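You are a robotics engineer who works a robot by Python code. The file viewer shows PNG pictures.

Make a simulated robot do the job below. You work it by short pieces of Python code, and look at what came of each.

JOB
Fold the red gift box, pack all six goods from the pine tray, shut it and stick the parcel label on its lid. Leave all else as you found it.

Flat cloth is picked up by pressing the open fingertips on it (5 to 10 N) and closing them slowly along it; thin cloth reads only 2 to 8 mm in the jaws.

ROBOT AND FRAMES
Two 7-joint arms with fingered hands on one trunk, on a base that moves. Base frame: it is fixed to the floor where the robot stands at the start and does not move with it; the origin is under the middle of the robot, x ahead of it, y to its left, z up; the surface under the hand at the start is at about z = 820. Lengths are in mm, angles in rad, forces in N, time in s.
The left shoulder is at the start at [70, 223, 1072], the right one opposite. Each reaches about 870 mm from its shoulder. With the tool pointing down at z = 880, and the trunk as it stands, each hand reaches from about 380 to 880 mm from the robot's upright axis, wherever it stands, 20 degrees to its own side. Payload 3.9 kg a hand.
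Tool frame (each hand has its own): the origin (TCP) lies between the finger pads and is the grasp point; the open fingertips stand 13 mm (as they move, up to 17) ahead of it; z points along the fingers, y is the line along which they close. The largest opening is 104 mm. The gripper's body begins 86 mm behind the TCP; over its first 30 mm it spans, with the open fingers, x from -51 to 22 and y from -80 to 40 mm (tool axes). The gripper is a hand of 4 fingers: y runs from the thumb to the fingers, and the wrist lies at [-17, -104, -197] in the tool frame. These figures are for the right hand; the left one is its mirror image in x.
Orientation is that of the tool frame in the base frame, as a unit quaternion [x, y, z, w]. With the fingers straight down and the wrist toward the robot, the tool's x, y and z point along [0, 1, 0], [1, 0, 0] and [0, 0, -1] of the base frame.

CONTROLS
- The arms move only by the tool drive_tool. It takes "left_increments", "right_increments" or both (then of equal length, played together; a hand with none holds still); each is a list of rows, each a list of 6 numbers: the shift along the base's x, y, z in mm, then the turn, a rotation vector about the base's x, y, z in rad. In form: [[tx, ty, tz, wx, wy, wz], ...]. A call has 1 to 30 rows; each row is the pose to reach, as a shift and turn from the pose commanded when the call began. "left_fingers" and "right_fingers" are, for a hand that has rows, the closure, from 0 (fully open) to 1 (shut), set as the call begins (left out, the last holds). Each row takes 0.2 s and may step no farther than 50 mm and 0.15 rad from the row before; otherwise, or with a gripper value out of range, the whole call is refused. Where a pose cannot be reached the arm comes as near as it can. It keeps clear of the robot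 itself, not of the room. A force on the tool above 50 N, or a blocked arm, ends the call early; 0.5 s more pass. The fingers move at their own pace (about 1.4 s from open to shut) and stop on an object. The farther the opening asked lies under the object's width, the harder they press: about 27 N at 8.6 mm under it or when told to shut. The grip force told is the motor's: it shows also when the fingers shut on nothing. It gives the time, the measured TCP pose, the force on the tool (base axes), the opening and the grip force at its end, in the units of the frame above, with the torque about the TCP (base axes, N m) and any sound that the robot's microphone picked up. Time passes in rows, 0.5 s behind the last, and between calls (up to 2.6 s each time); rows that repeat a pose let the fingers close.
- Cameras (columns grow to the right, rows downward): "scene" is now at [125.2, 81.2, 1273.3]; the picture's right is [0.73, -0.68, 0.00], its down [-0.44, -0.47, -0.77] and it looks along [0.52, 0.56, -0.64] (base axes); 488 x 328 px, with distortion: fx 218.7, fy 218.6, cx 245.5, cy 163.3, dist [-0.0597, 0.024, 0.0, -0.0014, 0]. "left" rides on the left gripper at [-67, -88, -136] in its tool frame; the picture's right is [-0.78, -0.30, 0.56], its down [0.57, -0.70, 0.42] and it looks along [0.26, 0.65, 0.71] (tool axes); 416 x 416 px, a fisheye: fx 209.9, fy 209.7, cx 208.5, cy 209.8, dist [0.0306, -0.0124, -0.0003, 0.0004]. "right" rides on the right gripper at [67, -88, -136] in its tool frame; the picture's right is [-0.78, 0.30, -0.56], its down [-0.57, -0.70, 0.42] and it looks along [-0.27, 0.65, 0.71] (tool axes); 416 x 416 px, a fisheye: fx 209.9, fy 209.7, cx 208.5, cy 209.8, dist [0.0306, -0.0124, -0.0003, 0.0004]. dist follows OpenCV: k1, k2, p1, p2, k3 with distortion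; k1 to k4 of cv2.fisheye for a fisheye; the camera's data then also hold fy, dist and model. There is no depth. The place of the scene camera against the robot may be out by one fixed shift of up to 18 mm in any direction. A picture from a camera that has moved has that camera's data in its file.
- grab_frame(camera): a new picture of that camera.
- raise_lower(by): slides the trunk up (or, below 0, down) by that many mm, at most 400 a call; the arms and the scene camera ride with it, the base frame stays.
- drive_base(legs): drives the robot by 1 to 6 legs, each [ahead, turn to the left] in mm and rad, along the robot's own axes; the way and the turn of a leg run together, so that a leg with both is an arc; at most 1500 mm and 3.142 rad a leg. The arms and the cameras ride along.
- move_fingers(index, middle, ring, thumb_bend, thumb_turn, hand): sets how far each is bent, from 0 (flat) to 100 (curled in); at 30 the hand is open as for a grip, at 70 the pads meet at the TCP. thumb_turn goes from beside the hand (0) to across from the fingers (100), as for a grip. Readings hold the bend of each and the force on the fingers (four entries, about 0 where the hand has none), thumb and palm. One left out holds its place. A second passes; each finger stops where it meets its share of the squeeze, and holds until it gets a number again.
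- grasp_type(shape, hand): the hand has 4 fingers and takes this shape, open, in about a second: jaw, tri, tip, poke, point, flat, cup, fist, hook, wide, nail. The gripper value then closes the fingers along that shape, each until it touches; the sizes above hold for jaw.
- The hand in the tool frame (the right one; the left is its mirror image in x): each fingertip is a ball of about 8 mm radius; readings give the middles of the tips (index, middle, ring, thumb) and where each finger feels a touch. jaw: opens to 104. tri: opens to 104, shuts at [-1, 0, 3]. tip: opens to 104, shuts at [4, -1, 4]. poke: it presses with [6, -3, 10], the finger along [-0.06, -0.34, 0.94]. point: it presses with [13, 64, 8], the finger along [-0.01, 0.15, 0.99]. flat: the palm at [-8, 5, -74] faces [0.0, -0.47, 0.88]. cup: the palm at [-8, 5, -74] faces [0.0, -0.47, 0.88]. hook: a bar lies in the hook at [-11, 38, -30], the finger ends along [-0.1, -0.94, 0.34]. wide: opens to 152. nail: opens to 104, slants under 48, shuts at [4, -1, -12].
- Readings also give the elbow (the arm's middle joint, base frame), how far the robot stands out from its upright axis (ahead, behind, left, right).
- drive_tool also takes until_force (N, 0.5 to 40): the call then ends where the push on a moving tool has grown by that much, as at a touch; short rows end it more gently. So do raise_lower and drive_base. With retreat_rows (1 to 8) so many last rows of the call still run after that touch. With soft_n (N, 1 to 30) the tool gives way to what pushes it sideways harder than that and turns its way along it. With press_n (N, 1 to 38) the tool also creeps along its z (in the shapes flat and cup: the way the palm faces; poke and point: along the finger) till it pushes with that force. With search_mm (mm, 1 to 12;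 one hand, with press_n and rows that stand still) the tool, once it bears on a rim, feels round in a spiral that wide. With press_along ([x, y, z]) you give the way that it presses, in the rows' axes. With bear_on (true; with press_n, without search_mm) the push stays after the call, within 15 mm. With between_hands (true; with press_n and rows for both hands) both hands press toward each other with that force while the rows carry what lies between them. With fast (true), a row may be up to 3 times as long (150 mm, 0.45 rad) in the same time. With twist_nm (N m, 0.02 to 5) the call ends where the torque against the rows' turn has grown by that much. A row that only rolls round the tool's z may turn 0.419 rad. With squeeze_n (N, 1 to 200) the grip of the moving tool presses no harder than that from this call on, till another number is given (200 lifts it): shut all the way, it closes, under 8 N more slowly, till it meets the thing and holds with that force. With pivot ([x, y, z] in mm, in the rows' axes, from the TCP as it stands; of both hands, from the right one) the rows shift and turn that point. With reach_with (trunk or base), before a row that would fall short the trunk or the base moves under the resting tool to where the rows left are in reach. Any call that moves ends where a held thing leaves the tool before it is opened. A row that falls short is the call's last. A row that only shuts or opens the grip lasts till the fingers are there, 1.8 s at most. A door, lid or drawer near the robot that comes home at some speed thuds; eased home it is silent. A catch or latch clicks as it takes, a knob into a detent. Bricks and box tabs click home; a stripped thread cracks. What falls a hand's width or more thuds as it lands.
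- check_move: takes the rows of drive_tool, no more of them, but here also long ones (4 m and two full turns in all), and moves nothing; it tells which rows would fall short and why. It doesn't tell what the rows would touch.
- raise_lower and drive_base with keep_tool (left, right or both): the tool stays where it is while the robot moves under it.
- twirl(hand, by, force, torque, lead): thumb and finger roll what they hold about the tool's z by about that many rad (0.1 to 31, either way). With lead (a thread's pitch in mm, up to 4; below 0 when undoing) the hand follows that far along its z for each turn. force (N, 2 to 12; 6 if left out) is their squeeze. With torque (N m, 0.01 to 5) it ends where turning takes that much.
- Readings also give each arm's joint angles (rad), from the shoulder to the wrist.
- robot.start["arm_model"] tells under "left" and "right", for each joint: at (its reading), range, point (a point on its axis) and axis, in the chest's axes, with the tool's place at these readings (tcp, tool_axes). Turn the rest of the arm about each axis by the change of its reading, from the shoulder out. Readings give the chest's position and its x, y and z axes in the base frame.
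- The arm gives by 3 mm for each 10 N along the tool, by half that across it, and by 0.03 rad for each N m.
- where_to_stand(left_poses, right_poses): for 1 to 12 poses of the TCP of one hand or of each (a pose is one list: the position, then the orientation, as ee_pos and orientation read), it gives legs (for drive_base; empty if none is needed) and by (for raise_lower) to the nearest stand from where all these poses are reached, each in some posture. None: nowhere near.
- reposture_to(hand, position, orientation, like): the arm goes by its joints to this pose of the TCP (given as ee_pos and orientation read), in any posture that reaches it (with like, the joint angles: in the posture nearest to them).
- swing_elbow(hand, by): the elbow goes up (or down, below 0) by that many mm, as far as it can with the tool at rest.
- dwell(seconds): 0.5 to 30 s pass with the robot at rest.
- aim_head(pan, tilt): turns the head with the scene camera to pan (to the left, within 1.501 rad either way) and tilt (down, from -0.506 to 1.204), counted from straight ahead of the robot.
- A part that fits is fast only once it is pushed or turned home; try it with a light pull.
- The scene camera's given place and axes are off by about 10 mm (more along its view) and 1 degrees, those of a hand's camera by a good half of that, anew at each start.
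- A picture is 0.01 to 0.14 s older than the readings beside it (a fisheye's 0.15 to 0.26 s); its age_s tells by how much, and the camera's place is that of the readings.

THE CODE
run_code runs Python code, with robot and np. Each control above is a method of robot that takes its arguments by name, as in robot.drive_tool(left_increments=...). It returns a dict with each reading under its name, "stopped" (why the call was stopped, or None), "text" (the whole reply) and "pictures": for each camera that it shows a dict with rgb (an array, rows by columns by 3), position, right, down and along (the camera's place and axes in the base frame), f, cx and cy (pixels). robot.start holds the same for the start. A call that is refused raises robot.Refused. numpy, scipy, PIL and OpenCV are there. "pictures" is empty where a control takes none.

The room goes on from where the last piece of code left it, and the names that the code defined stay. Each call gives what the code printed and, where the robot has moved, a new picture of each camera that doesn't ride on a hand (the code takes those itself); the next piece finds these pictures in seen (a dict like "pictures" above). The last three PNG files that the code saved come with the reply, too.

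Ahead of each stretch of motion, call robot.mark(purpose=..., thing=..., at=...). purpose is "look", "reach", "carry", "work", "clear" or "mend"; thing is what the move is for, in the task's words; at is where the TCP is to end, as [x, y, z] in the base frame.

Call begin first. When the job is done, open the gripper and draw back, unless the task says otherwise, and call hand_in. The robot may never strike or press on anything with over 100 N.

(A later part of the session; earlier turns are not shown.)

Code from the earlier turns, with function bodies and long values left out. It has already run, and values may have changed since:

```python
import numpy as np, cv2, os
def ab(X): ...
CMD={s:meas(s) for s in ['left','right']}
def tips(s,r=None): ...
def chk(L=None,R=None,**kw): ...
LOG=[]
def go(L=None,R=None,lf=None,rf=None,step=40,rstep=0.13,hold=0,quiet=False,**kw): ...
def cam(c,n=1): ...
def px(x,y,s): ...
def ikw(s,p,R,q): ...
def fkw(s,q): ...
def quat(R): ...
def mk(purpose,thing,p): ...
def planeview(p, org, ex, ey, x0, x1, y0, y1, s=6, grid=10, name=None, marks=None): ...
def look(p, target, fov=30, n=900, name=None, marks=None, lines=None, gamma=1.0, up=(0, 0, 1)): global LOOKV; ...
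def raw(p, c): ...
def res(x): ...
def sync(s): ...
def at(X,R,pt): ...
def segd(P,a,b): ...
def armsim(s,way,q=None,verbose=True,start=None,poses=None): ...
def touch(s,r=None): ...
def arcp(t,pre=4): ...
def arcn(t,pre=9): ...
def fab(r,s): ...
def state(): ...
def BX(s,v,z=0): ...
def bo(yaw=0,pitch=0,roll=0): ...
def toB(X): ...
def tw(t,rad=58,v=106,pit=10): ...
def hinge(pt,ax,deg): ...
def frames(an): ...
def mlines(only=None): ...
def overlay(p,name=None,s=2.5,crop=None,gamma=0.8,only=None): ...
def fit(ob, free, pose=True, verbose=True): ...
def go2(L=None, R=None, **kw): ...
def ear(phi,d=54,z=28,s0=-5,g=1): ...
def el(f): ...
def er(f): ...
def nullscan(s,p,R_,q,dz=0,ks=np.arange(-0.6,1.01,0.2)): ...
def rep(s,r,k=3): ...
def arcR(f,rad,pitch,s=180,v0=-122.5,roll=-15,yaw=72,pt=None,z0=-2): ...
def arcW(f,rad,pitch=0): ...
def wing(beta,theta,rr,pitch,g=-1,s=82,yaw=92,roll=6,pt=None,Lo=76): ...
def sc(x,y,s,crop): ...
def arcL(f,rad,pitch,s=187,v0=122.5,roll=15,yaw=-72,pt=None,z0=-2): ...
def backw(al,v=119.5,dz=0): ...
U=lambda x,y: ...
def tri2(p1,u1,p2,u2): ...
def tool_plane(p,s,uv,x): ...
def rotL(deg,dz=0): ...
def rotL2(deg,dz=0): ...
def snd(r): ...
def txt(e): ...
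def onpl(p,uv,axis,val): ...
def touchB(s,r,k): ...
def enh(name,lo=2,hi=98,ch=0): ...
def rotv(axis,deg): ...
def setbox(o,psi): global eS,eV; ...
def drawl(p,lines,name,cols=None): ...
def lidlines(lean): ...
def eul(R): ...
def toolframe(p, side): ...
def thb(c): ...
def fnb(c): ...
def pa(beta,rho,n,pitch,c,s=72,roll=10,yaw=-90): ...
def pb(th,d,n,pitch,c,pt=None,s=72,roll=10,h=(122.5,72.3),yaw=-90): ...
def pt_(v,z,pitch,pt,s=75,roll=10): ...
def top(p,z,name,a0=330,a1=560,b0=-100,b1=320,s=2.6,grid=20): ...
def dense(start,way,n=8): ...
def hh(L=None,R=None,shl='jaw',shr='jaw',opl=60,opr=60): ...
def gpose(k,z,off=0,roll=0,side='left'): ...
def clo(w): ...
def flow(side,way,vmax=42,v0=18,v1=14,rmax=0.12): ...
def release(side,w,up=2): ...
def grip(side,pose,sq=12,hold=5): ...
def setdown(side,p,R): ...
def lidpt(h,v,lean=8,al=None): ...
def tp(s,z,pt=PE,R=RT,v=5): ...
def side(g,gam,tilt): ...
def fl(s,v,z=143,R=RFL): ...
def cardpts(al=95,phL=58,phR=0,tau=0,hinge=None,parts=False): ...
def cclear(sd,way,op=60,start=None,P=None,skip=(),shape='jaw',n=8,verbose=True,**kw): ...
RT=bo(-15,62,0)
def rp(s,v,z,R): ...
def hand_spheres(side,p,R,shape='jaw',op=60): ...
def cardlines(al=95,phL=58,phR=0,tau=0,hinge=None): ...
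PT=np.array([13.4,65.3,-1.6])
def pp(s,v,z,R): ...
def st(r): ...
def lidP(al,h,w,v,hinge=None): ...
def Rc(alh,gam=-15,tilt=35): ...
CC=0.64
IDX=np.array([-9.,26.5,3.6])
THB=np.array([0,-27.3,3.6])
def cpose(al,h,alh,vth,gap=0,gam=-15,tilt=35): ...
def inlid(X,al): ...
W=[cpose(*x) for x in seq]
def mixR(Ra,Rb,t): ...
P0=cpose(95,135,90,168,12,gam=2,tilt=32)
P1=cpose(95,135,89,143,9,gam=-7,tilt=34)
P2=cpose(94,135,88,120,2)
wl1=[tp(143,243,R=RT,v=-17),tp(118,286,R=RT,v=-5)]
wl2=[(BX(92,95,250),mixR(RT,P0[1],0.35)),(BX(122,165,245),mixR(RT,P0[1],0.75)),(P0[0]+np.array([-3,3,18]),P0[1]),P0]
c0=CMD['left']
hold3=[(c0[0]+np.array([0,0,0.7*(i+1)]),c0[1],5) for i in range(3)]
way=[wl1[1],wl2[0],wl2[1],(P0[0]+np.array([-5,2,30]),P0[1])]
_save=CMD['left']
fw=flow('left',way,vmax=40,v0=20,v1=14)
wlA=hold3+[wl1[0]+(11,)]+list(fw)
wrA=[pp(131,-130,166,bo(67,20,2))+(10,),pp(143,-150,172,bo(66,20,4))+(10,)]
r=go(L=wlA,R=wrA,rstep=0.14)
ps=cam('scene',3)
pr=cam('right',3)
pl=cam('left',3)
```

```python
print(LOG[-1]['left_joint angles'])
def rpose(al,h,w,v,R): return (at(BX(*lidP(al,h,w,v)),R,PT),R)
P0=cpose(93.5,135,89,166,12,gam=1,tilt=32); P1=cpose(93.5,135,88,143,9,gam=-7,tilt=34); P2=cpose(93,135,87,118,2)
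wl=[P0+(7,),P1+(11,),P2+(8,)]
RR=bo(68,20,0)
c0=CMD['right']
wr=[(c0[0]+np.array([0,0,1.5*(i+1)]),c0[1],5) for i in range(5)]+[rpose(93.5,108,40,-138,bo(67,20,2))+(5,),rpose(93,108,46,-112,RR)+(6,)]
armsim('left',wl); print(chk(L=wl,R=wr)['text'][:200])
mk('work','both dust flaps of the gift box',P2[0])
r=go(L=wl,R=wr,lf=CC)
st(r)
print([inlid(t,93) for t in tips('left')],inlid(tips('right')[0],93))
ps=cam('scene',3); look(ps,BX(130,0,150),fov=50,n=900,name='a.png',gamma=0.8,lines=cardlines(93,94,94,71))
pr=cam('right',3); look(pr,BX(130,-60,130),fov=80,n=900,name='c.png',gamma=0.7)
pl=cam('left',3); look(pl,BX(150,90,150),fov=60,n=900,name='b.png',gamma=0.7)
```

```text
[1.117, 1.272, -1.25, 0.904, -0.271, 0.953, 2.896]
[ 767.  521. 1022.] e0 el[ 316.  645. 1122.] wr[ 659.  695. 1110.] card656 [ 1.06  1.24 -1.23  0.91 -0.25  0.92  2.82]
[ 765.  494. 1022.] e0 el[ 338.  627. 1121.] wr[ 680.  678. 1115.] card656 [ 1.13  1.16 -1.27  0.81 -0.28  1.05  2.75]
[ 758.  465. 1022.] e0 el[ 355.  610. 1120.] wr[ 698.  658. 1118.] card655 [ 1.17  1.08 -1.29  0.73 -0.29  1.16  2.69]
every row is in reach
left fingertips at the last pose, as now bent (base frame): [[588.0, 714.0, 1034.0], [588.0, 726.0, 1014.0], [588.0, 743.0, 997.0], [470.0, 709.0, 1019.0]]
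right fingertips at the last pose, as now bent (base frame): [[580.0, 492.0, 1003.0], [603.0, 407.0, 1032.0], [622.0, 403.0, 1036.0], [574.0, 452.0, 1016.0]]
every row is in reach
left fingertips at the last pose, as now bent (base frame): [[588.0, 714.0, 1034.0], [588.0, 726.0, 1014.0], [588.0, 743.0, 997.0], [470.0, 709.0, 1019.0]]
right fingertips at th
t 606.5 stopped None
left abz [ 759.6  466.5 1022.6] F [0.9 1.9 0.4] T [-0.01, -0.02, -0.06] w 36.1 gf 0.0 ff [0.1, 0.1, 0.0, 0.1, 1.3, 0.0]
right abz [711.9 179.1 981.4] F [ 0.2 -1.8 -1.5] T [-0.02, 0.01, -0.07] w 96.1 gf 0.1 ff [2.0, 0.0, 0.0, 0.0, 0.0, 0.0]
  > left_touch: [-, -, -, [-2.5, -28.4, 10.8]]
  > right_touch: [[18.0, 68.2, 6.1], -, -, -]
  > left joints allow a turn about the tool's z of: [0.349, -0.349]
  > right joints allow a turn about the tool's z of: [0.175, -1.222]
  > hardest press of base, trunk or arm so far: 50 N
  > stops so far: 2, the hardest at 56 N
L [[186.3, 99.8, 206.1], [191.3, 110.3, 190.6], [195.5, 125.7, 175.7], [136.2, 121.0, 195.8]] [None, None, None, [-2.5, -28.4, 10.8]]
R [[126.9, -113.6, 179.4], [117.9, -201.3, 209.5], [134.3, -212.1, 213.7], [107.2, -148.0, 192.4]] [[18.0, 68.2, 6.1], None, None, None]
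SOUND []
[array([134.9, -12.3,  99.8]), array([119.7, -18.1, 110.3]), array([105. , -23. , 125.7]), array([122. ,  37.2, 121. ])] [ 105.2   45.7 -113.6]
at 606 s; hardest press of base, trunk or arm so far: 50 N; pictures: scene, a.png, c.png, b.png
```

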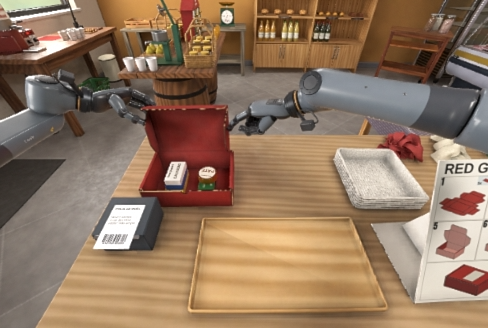

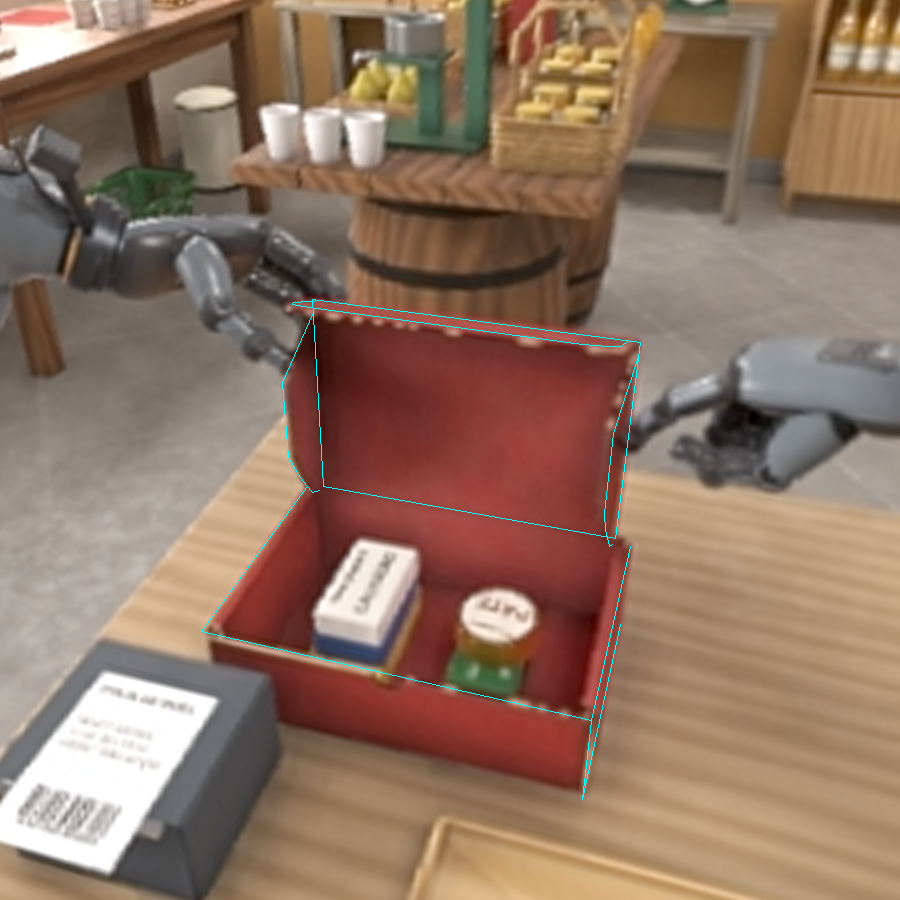

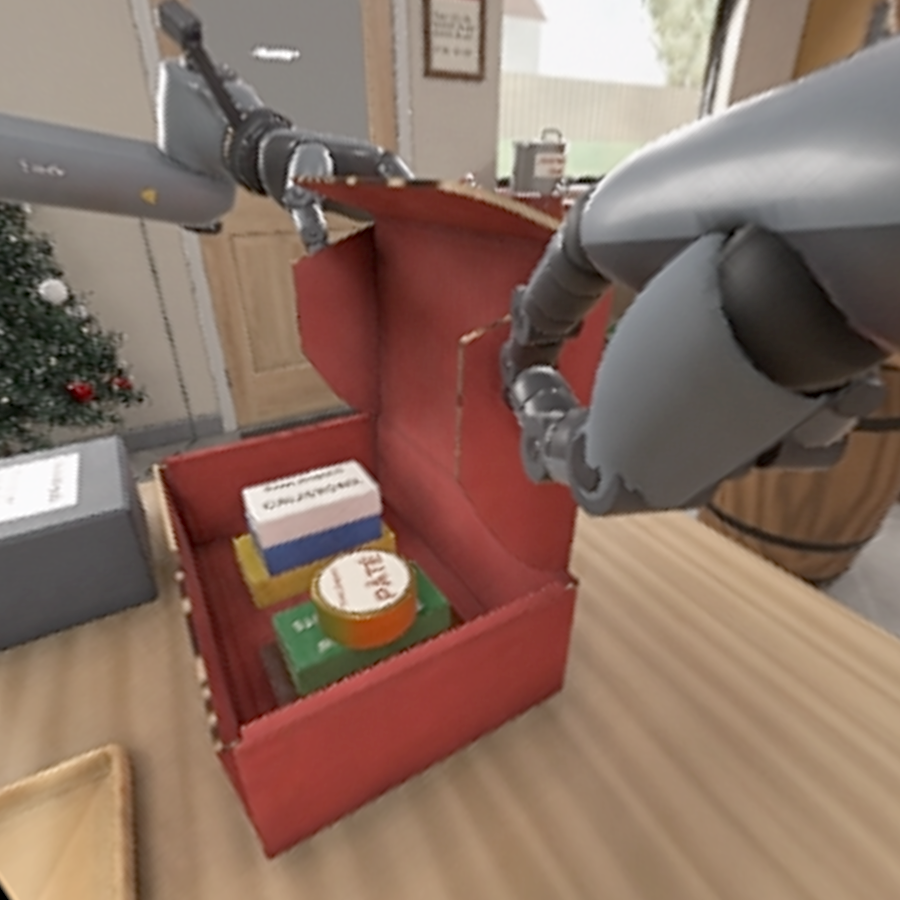

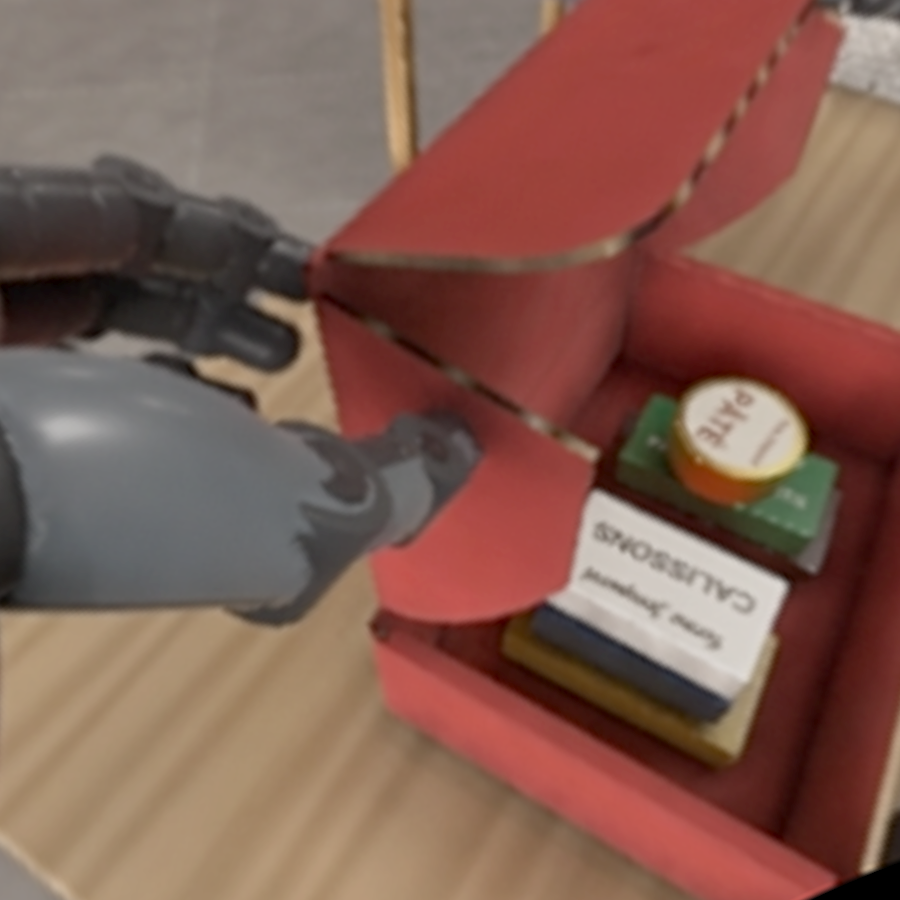

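```python
def ipl(a,tab): 
    T=np.array(tab,float); return [np.interp(-a,-T[:,0],T[:,i]) for i in range(1,T.shape[1])]
TL=[(93,135,87,116),(85,127,82,114.5),(70,113,72,114.5),(52,100,62,114.5),(40,101,62,115),(28,104,62,116)]
TR=[(93,108,46,-112),(85,102,46,-111.5),(70,91,46,-111.5),(52,80,45,-111.5)]
def LW(a): h,alh,v=ipl(a,TL); return cpose(a,h,alh,v)
def RW(a): h,w,v=ipl(a,TR); return rpose(a,h,w,v,RR)
als=[90,86,82,78,74,70,66]
wl=[LW(a)+(30,) for a in als]; wr=[RW(a)+(30,) for a in als]
armsim('right',[RW(a) for a in (80,66,52)])
mk('work','lid of the gift box',wl[-1][0])
r=go(L=wl,R=wr)
st(r)
print([inlid(t,66) for t in tips('left')],inlid(tips('right')[0],66))
ps=cam('scene',3); look(ps,BX(100,0,120),fov=42,n=900,name='a.png',gamma=0.7,lines=cardlines(66,96,96,71))
pr=cam('right',3); look(pr,BX(120,-110,90),fov=60,n=900,name='c.png',gamma=0.7)
pl=cam('left',3); look(pl,BX(120,110,100),fov=50,n=900,name='b.png',gamma=0.7)
```

```text
[689. 179. 960.] e0 el[ 374. -195. 1186.] wr[ 642.   20. 1109.] card92 [ 1.5   1.04 -1.44  1.68  2.19 -0.48 -0.58]
[673. 179. 933.] e0 el[ 370. -200. 1181.] wr[ 626.   20. 1082.] card80 [ 1.48  1.06 -1.49  1.75  2.16 -0.41 -0.56]
[667. 179. 906.] e0 el[ 371. -201. 1172.] wr[ 619.   20. 1055.] card67 [ 1.45  1.05 -1.52  1.76  2.14 -0.36 -0.58]
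t 608.4 stopped None
left abz [708.  463.6 989.4] F [2.2 1.4 2.9] T [-0.03, 0.0, 0.02] w 37.5 gf 0.1 ff [3.0, 0.1, 0.1, 0.0, 1.4, 0.1]
right abz [673.6 179.8 934.6] F [-0.5 -1.7 -0.4] T [0.06, 0.02, 0.06] w 96.1 gf 0.0 ff [1.5, 0.1, 0.0, 0.0, 0.0, 0.1]
  > left_touch: [[-10.4, 22.7, 5.7], -, -, [-3.0, -27.4, 11.7]]
  > right_touch: [[17.4, 68.4, 6.3], -, -, -]
  > left joints allow a turn about the tool's z of: [0.873, -0.524]
  > right joints allow a turn about the tool's z of: [0.175, -2.793]
  > hardest press of base, trunk or arm so far: 50 N
  > stops so far: 2, the hardest at 56 N
L [[132.2, 96.2, 179.9], [141.3, 107.2, 165.9], [149.7, 122.6, 152.9], [85.5, 117.2, 155.3]] [[-10.4, 22.7, 5.7], None, None, [-3.0, -27.4, 11.7]]
R [[88.7, -113.2, 132.7], [79.4, -200.8, 162.6], [95.8, -211.7, 166.8], [68.8, -147.6, 145.6]] [[17.4, 68.4, 6.3], None, None, None]
SOUND []
[array([112.7, -12.1,  96.2]), array([ 96.2, -14.7, 107.2]), array([ 80.9, -17.1, 122.6]), array([109.2,  40.6, 117.2])] [  87.3   46.8 -113.2]
at 608 s; hardest press of base, trunk or arm so far: 50 N; pictures: scene, a.png, c.png, b.png
```

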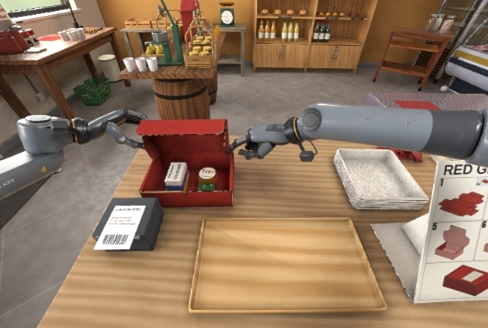

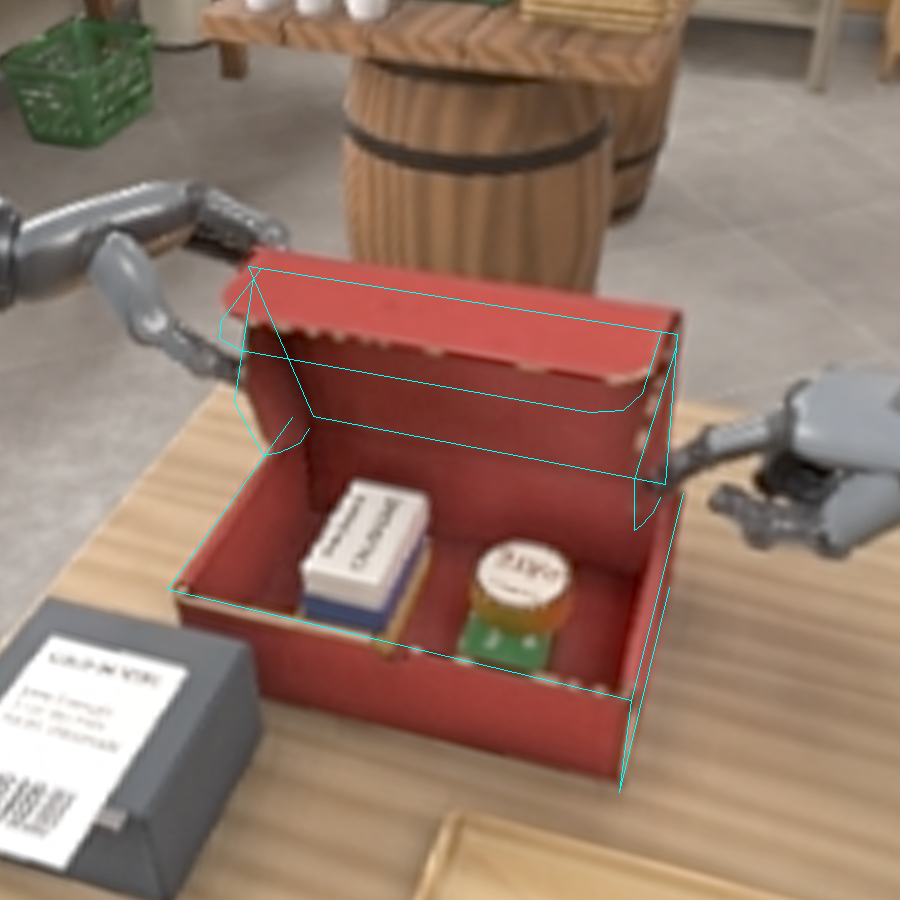

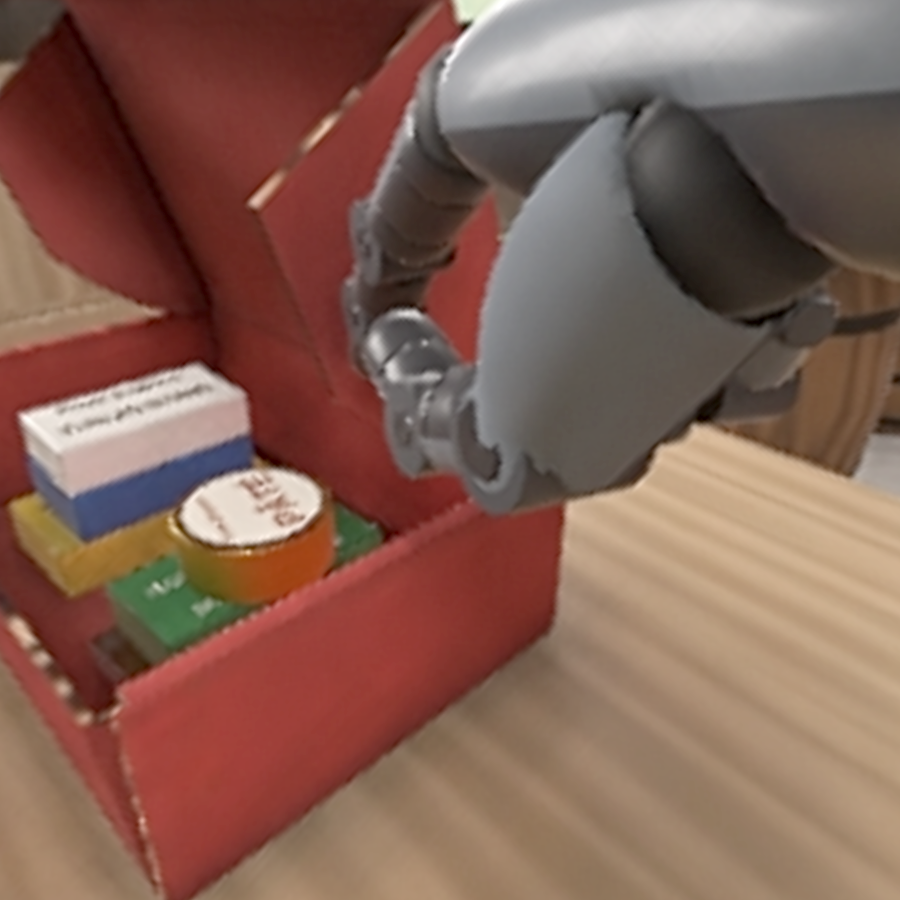

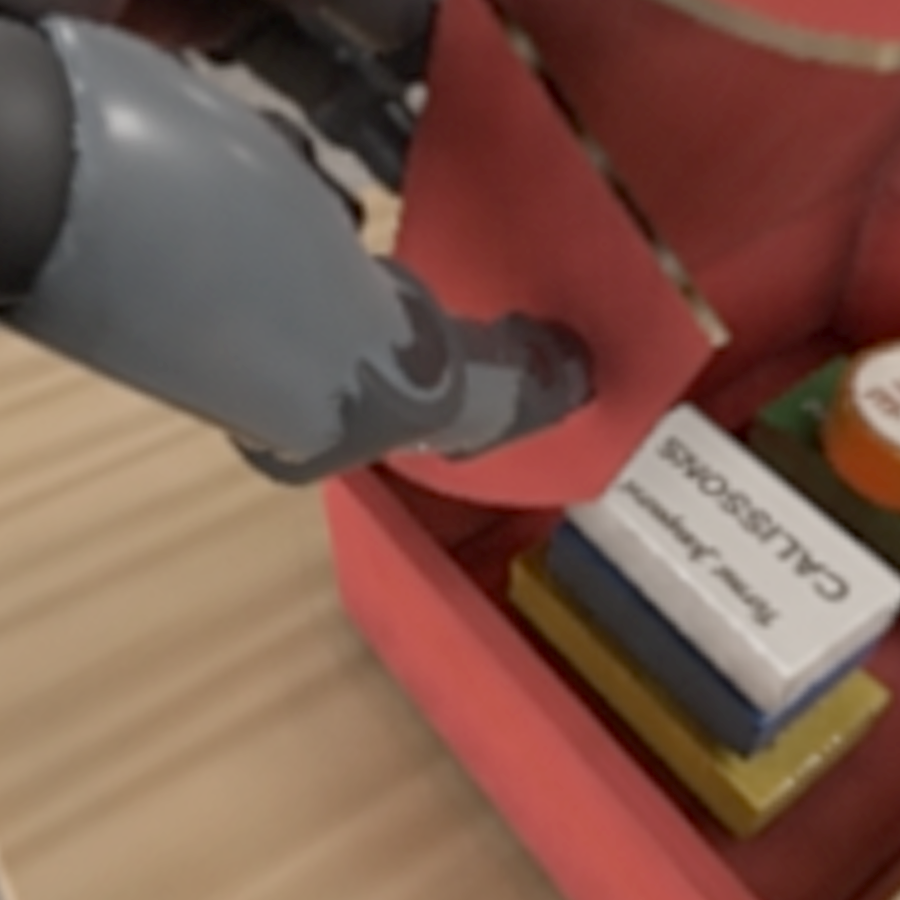

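```python
TR=[(93,108,46,-112),(85,102,46,-111.5),(70,91,46,-111.5),(66,88,46,-111.5),(52,84,43,-111.5),(44,85,40,-112)]
def RW(a):
    h,w,v=ipl(a,TR); return rpose(a,h,w,v,bo(68,np.interp(a,[44,66],[11,20]),0))
als=[62,58,54,50,46,43]
wl=[LW(a)+(30,) for a in als]; wr=[RW(a)+(30,) for a in als]
armsim('right',[RW(a) for a in (58,50,43)])
mk('work','lid of the gift box',wl[-1][0])
r=go(L=wl,R=wr)
st(r)
print([inlid(t,43) for t in tips('left')],inlid(tips('right')[0],43))
ps=cam('scene',3); look(ps,BX(80,0,100),fov=42,n=900,name='a.png',gamma=0.7,lines=cardlines(46,96,96,71))
pr=cam('right',3); look(pr,BX(80,-90,90),fov=70,n=900,name='c.png',gamma=0.7)
pl=cam('left',3); look(pl,BX(90,110,90),fov=55,n=900,name='b.png',gamma=0.7)
```

```text
[668. 178. 923.] e0 el[ 375. -196. 1192.] wr[ 624.   27. 1082.] card87 [ 1.53  1.04 -1.57  1.76  2.1  -0.4  -0.49]
[664. 177. 915.] e0 el[ 378. -189. 1200.] wr[ 624.   34. 1082.] card95 [ 1.57  1.03 -1.62  1.76  2.07 -0.42 -0.43]
[661. 176. 909.] e0 el[ 380. -184. 1205.] wr[ 623.   40. 1082.] card100 [ 1.6   1.01 -1.66  1.77  2.04 -0.43 -0.39]
t 610.1 stopped None
left abz [679.2 464.1 956.4] F [1.9 1.5 3.5] T [0.02, -0.06, 0.0] w 35.1 gf 0.0 ff [2.9, 0.8, 0.0, 0.0, 1.5, 0.0]
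right abz [661.1 175.1 910.2] F [-1.  -1.3 -0.9] T [-0.04, -0.03, 0.0] w 0.0 gf 0.2 ff [1.8, 0.0, 0.0, 0.0, 0.0, 0.0]
  > left_touch: [[-8.6, 20.3, 5.9], [12.0, 20.5, 6.0], -, [-4.2, -26.2, 10.4]]
  > right_touch: [[18.1, 68.6, 6.4], -, -, -]
  > left joints allow a turn about the tool's z of: [1.222, -0.698]
  > right joints allow a turn about the tool's z of: [0.0, -2.618]
  > hardest press of base, trunk or arm so far: 50 N
  > stops so far: 2, the hardest at 56 N
L [[99.8, 96.8, 148.3], [112.4, 107.6, 137.0], [122.4, 123.1, 125.4], [60.1, 116.1, 120.0]] [[-8.6, 20.3, 5.9], [12.0, 20.5, 6.0], None, [-4.2, -26.2, 10.4]]
R [[77.3, -115.6, 98.7], [69.9, -197.8, 141.8], [86.6, -208.0, 146.6], [58.3, -147.5, 117.7]] [[18.1, 68.6, 6.4], None, None, None]
SOUND []
[array([101.2, -10. ,  96.8]), array([ 84.3, -10.3, 107.6]), array([ 69. ,  -8.6, 123.1]), array([110.9,  37.8, 116.1])] [  83.8   41.6 -115.6]
at 610 s; hardest press of base, trunk or arm so far: 50 N; pictures: scene, a.png, c.png, b.png
```

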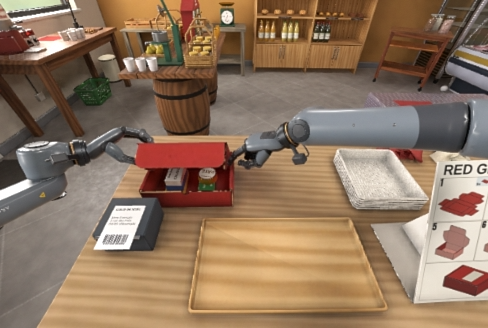

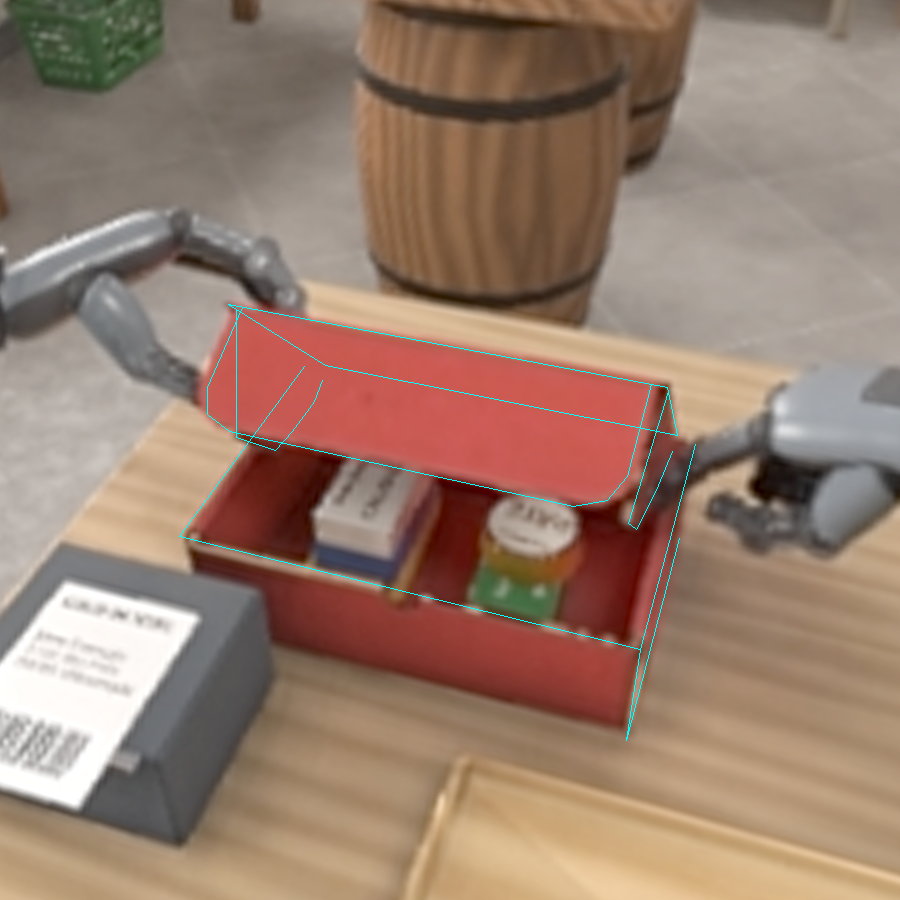

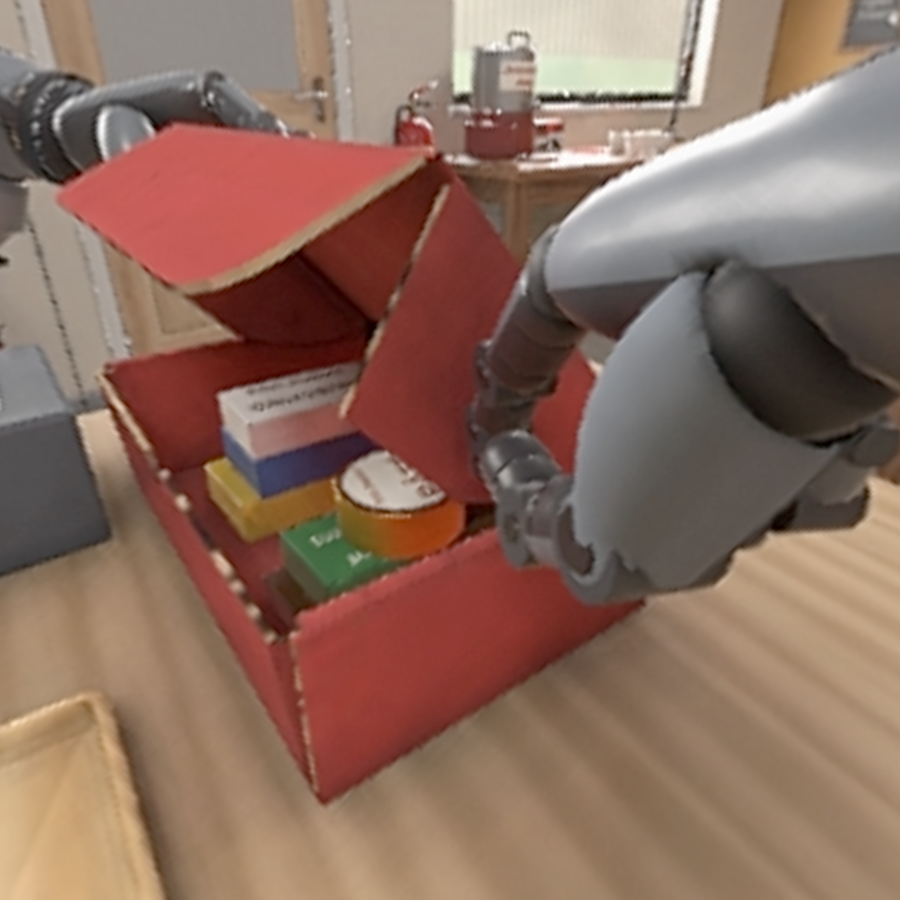

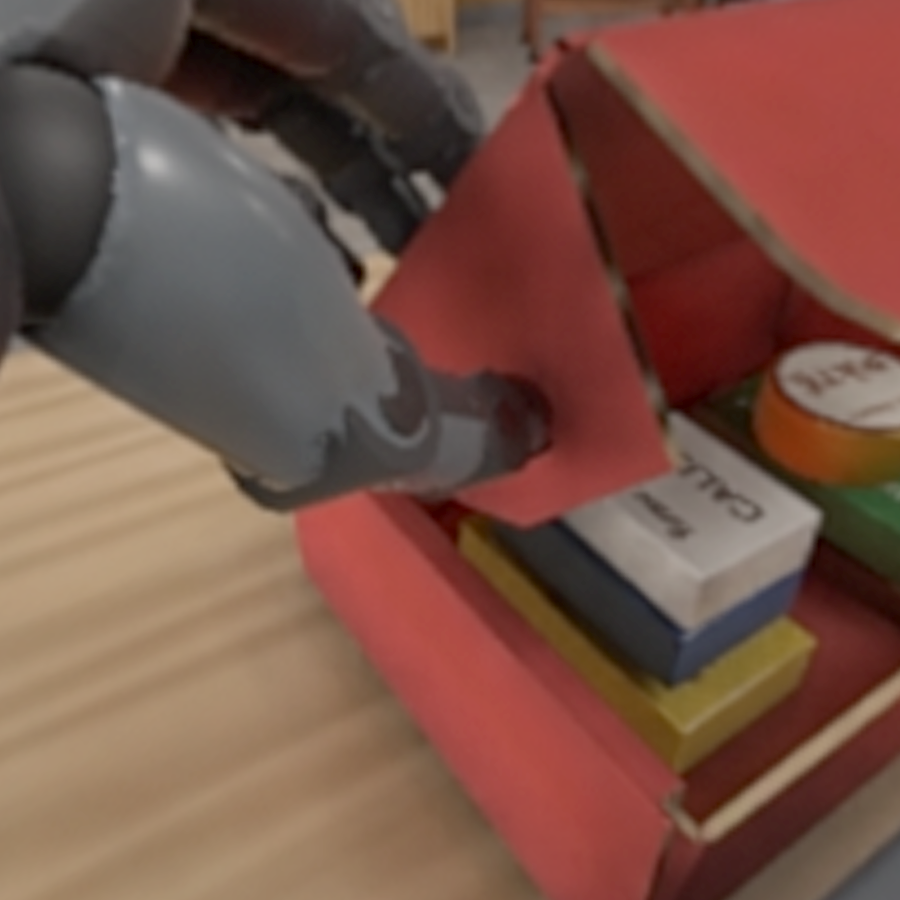

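```python
TR+=[(32,100,30,-115)]
als=[40,37,34,32]
wl=[LW(a)+(30,) for a in als]; wr=[RW(a)+(30,) for a in als]
mk('work','lid of the gift box',wl[-1][0])
r=go(L=wl,R=wr)
st(r)
print([inlid(t,32) for t in tips('left')],inlid(tips('right')[0],32), r['right_joint angles'])
ps=cam('scene',3); look(ps,BX(60,0,100),fov=42,n=900,name='a.png',gamma=0.7,lines=cardlines(33,96,96,71))
pr=cam('right',3); look(pr,BX(50,-90,90),fov=70,n=1000,name='c.png',gamma=0.7,lines=cardlines(33,96,96,71))
pl=cam('left',3); look(pl,BX(50,110,90),fov=65,n=1000,name='b.png',gamma=0.7,lines=cardlines(33,96,96,71))
```

```text
t 611.4 stopped None
left abz [663.6 464.4 943.9] F [2.1 0.9 4. ] T [0.07, -0.1, -0.01] w 40.1 gf 5.1 ff [0.2, 2.8, 1.7, 0.1, 1.3, 0.1]
right abz [650.9 173.4 908.6] F [ 1.5 -2.1  0.1] T [-0.03, -0.02, -0.05] w 95.9 gf 0.1 ff [2.2, 0.0, 0.0, 0.1, 0.0, 0.0]
  > left_touch: [-, [14.1, 23.7, 8.4], [29.2, 27.6, 8.5], [-5.2, -29.8, 11.1]]
  > right_touch: [[18.3, 69.8, -2.1], -, -, -]
  > left joints allow a turn about the tool's z of: [1.222, -0.698]
  > right joints allow a turn about the tool's z of: [0.0, -2.793]
  > hardest press of base, trunk or arm so far: 50 N
  > stops so far: 2, the hardest at 56 N
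L [[84.1, 98.0, 137.7], [98.4, 107.0, 125.5], [108.0, 122.2, 113.3], [43.4, 118.2, 107.4]] [None, [14.1, 23.7, 8.4], [29.2, 27.6, 8.5], [-5.2, -29.8, 11.1]]
R [[67.2, -117.2, 98.6], [59.7, -199.5, 140.2], [76.3, -209.8, 145.0], [48.2, -149.3, 116.1]] [[18.3, 69.8, -2.1], None, None, None]
SOUND []
[array([105.1, -11.8,  98. ]), array([ 86.5,  -9. , 107. ]), array([ 71.9,  -3.8, 122.2]), array([123.6,  35.5, 118.2])] [  98.7   30.3 -117.2] [1.616, 1.042, -1.684, 1.82, 1.997, -0.401, -0.342]
at 611 s; hardest press of base, trunk or arm so far: 50 N; pictures: scene, a.png, c.png, b.png
```

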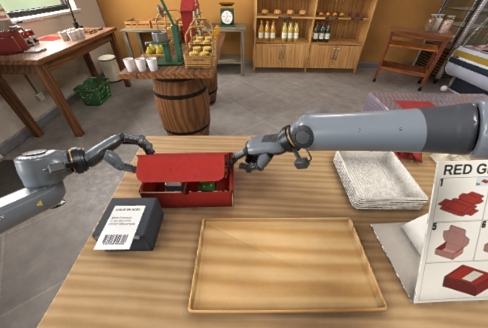

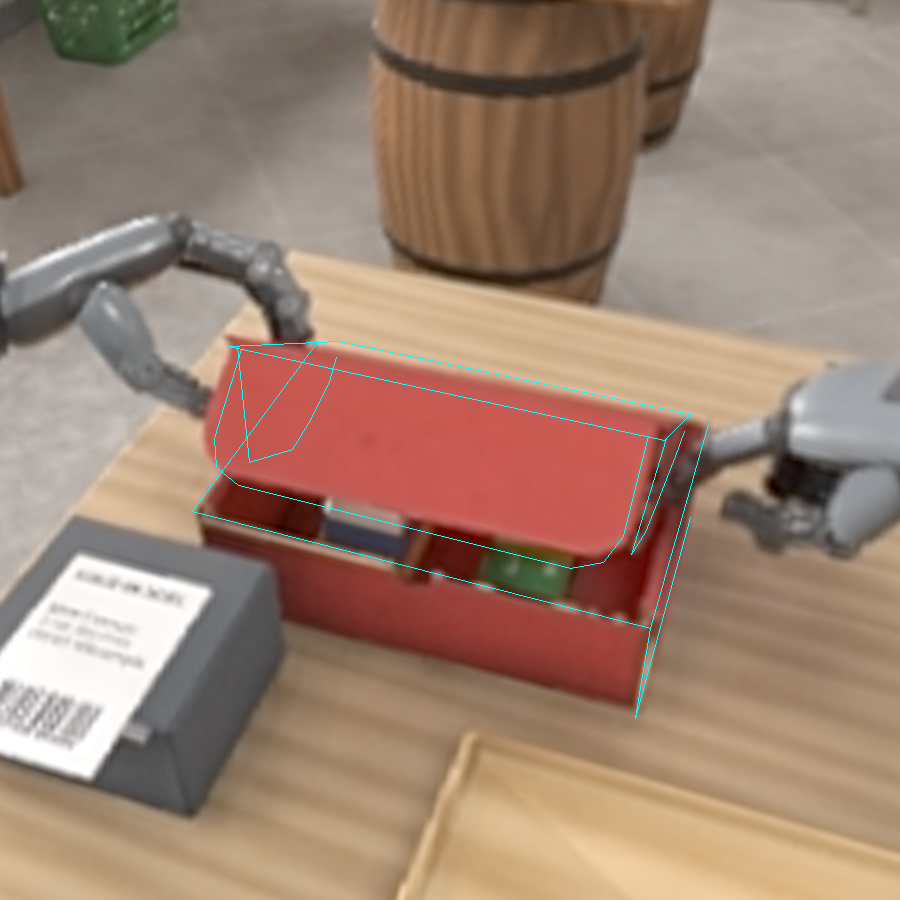

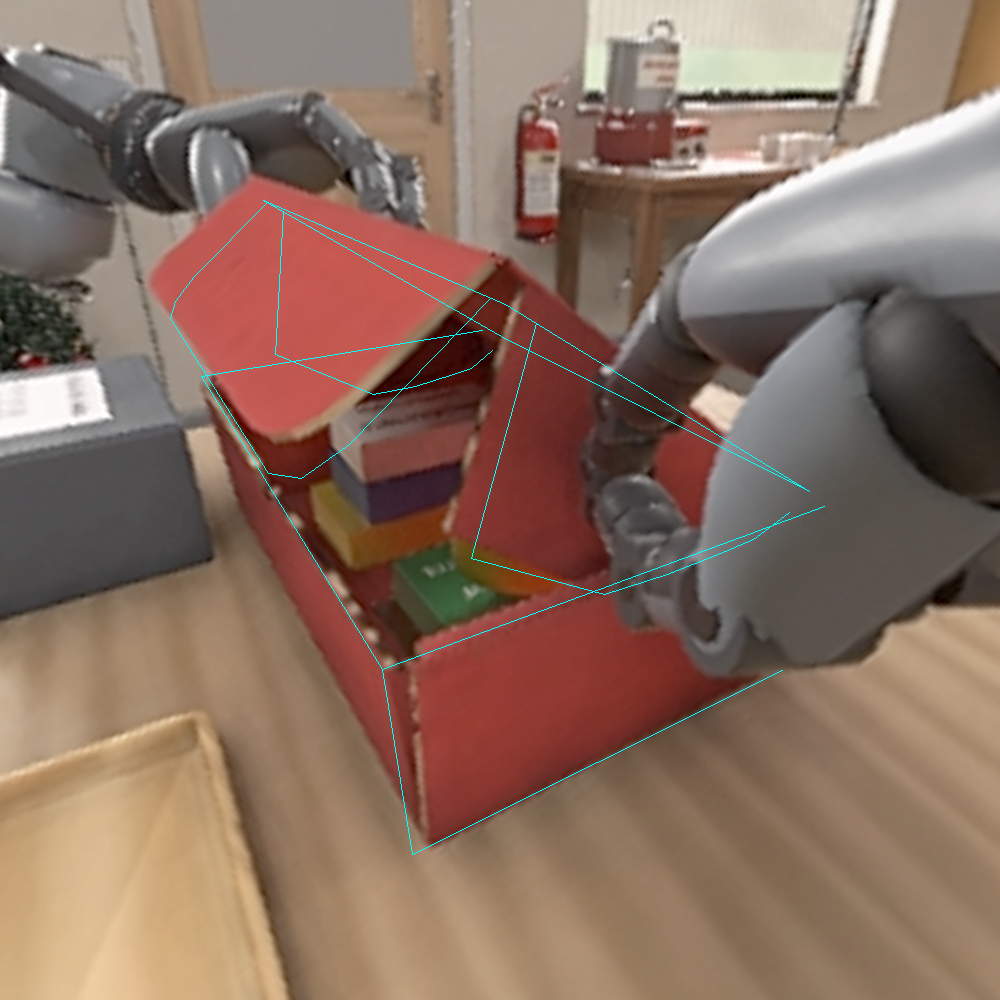

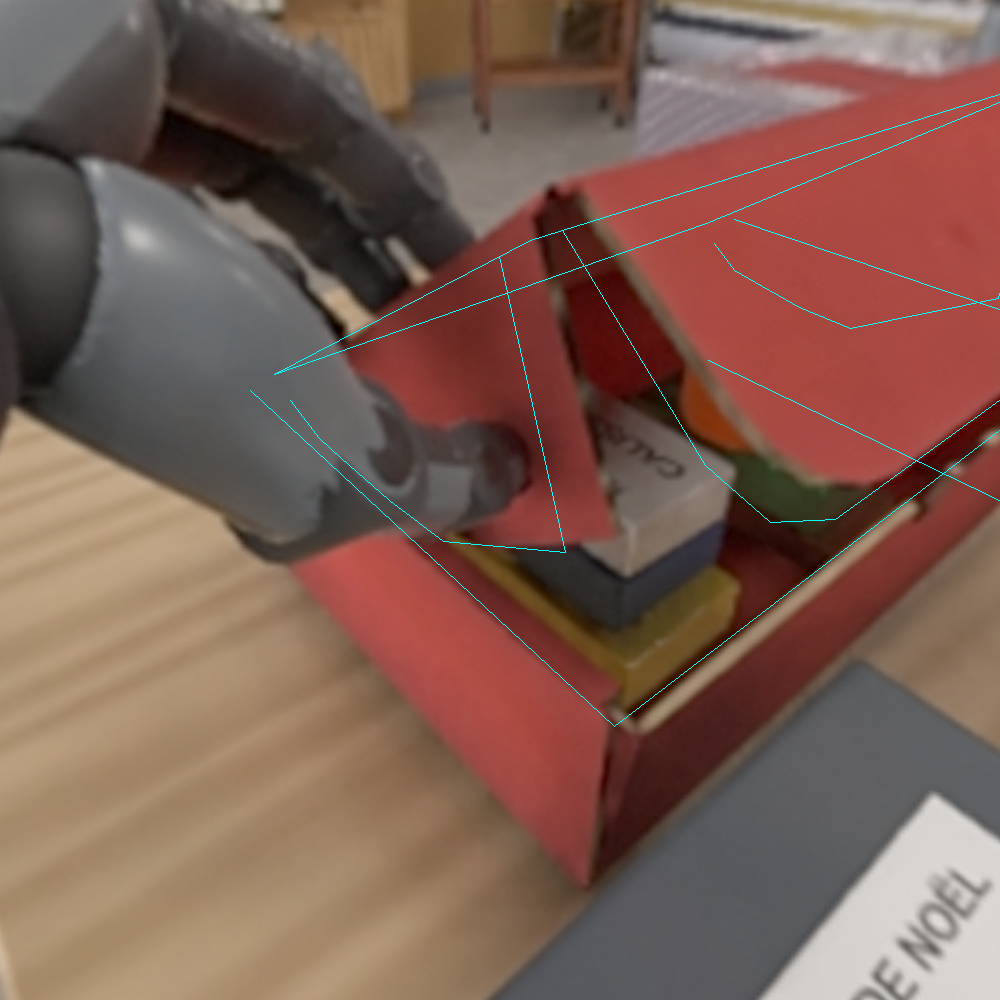

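```python
def pv(uv,v): return np.round(toB(onpl(LOOKV,uv,1,BX(50,v,0)[1])),1)
look(pr,BX(50,-90,90),fov=70,n=1000,name='c.png',gamma=0.7)
print('R cam: lid corner',pv((508,258),-112.5),'far corner',pv((245,176),112.5),'wall top front',pv((392,662),-122),'side wall top front',pv((415,652),-124),'tuck edge straight end',pv((345,405),-105),'tuck tip',pv((262,432),-82),'flap corner',pv((452,528),-108), 'bottom',pv((428,842),-124))
look(pl,BX(50,110,90),fov=65,n=1000,name='b.png',gamma=0.7)
print('L cam: lid corner',pv((548,190),112.5),'wall top front',pv((632,727),122),'side wall top',pv((612,712),124),'tuck edge',pv((745,425),105),'tuck tip',pv((885,482),82),'bottom',pv((588,885),124))
print(np.round(toB(ab(np.array(pr['position']))),1),np.round(toB(ab(np.array(pl['position']))),1))
```

```text
R cam: lid corner [-348.8 -114.6 -732.8] far corner [-491.1  109.6 -685.5] wall top front [ -476.3  -124.8 -1078.8] side wall top front [ -453.7  -126.7 -1075. ] tuck edge straight end [-488.  -107.9 -829.3] tuck tip [-548.1  -85.2 -847.4] flap corner [-403.3 -110.4 -963.5] bottom [ -455.4  -126.7 -1351.2]
L cam: lid corner [-944.6  107.3 -494.6] wall top front [-848.8  117.3 -154.3] side wall top [-869.2  119.2 -147.7] tuck edge [-807.1  100.5 -432. ] tuck tip [-737.    77.8 -454.5] bottom [-867.4  119.2  112.6]
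[ -44.3 -254.7  196.3] [-60.1 199.8 205.1]
at 611 s; hardest press of base, trunk or arm so far: 50 N; pictures: c.png, b.png
```

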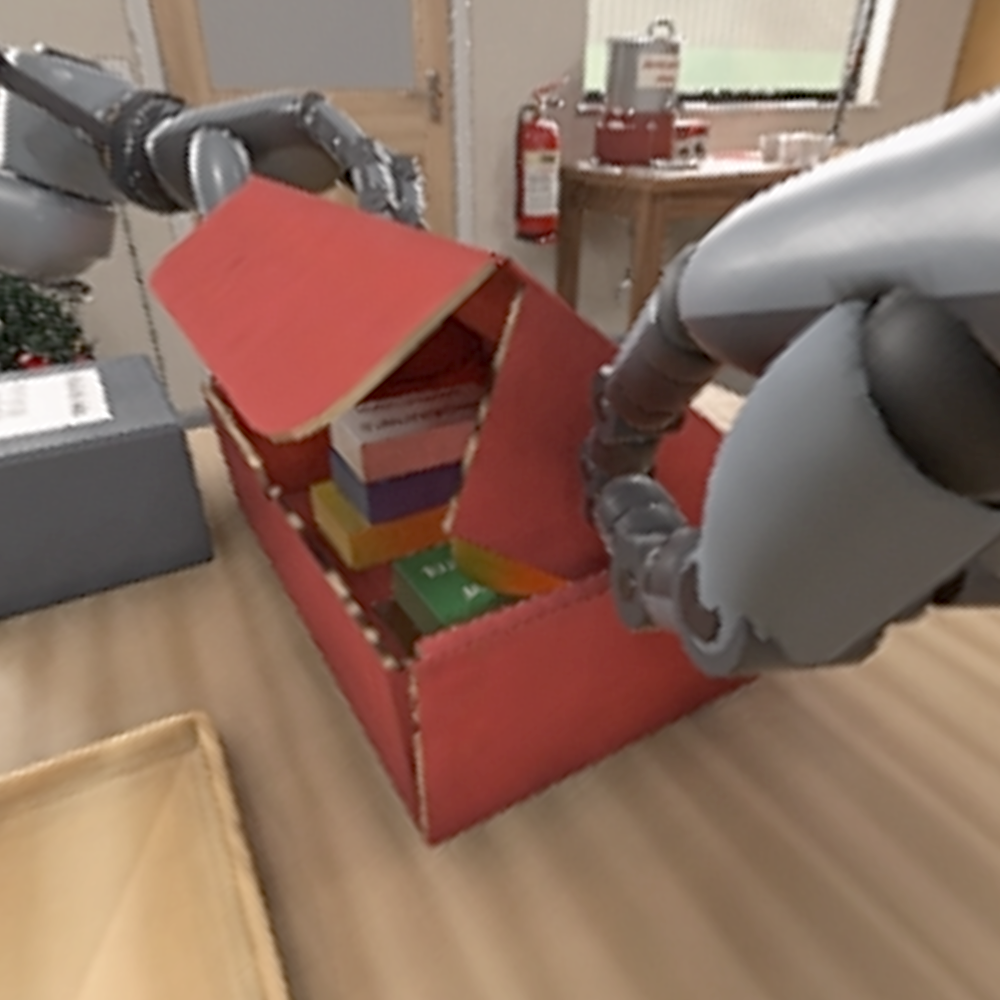

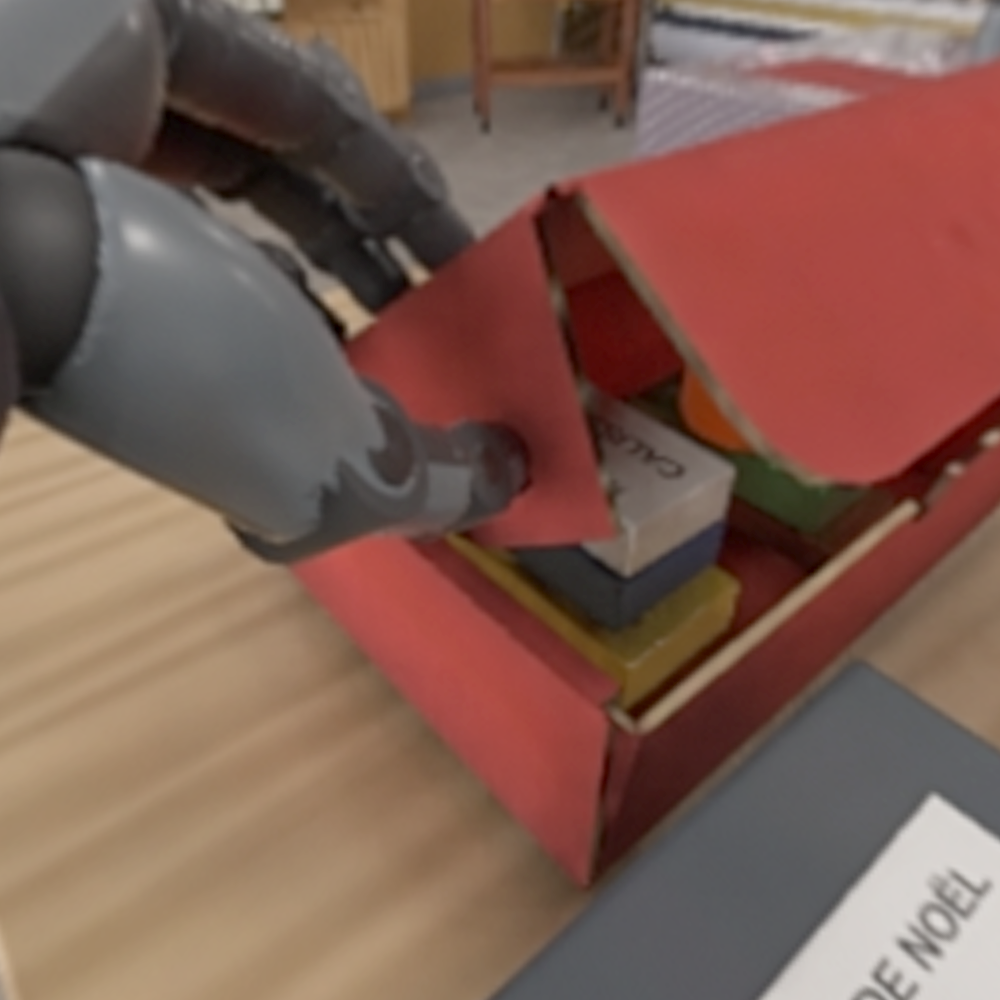

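```python
print(type(LOOKV), {k:(np.round(v,3) if not hasattr(v,'shape') or v.size<10 else v.shape) for k,v in LOOKV.items()} if isinstance(LOOKV,dict) else LOOKV)
```

```text
Traceback (most recent call last):
  File "code254", line 1, in <module>
    print(type(LOOKV), {k:(np.round(v,3) if not hasattr(v,'shape') or v.size<10 else v.shape) for k,v in LOOKV.items()} if isinstance(LOOKV,dict) else LOOKV)
                           ~~~~~~~~^^^^^
numpy._core._exceptions._UFuncNoLoopError: ufunc 'multiply' did not contain a loop with signature matching types (dtype('<U6'), dtype('float64')) -> None
at 611 s; hardest press of base, trunk or arm so far: 50 N; pictures: none, as the robot has not moved
```

```python
print({k:(v if not hasattr(v,'shape') or v.size<10 else v.shape) for k,v in LOOKV.items() if k!='rgb'})
```

```text
{'position': array([ 290.23192208,  713.49288461, 1027.57860142]), 'right': array([-0.30045585, -0.95379572,  0.        ]), 'down': array([-0.60018248,  0.1890639 , -0.77719742]), 'along': array([ 0.74128758, -0.23351351, -0.62925684]), 'f': np.float64(784.8427885587452), 'fy': np.float64(784.8427885587452), 'cx': 500.0, 'cy': 500.0, 'dist': array([0., 0., 0., 0., 0.]), 'model': 'radial'}
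at 611 s; hardest press of base, trunk or arm so far: 50 N; pictures: none, as the robot has not moved
```

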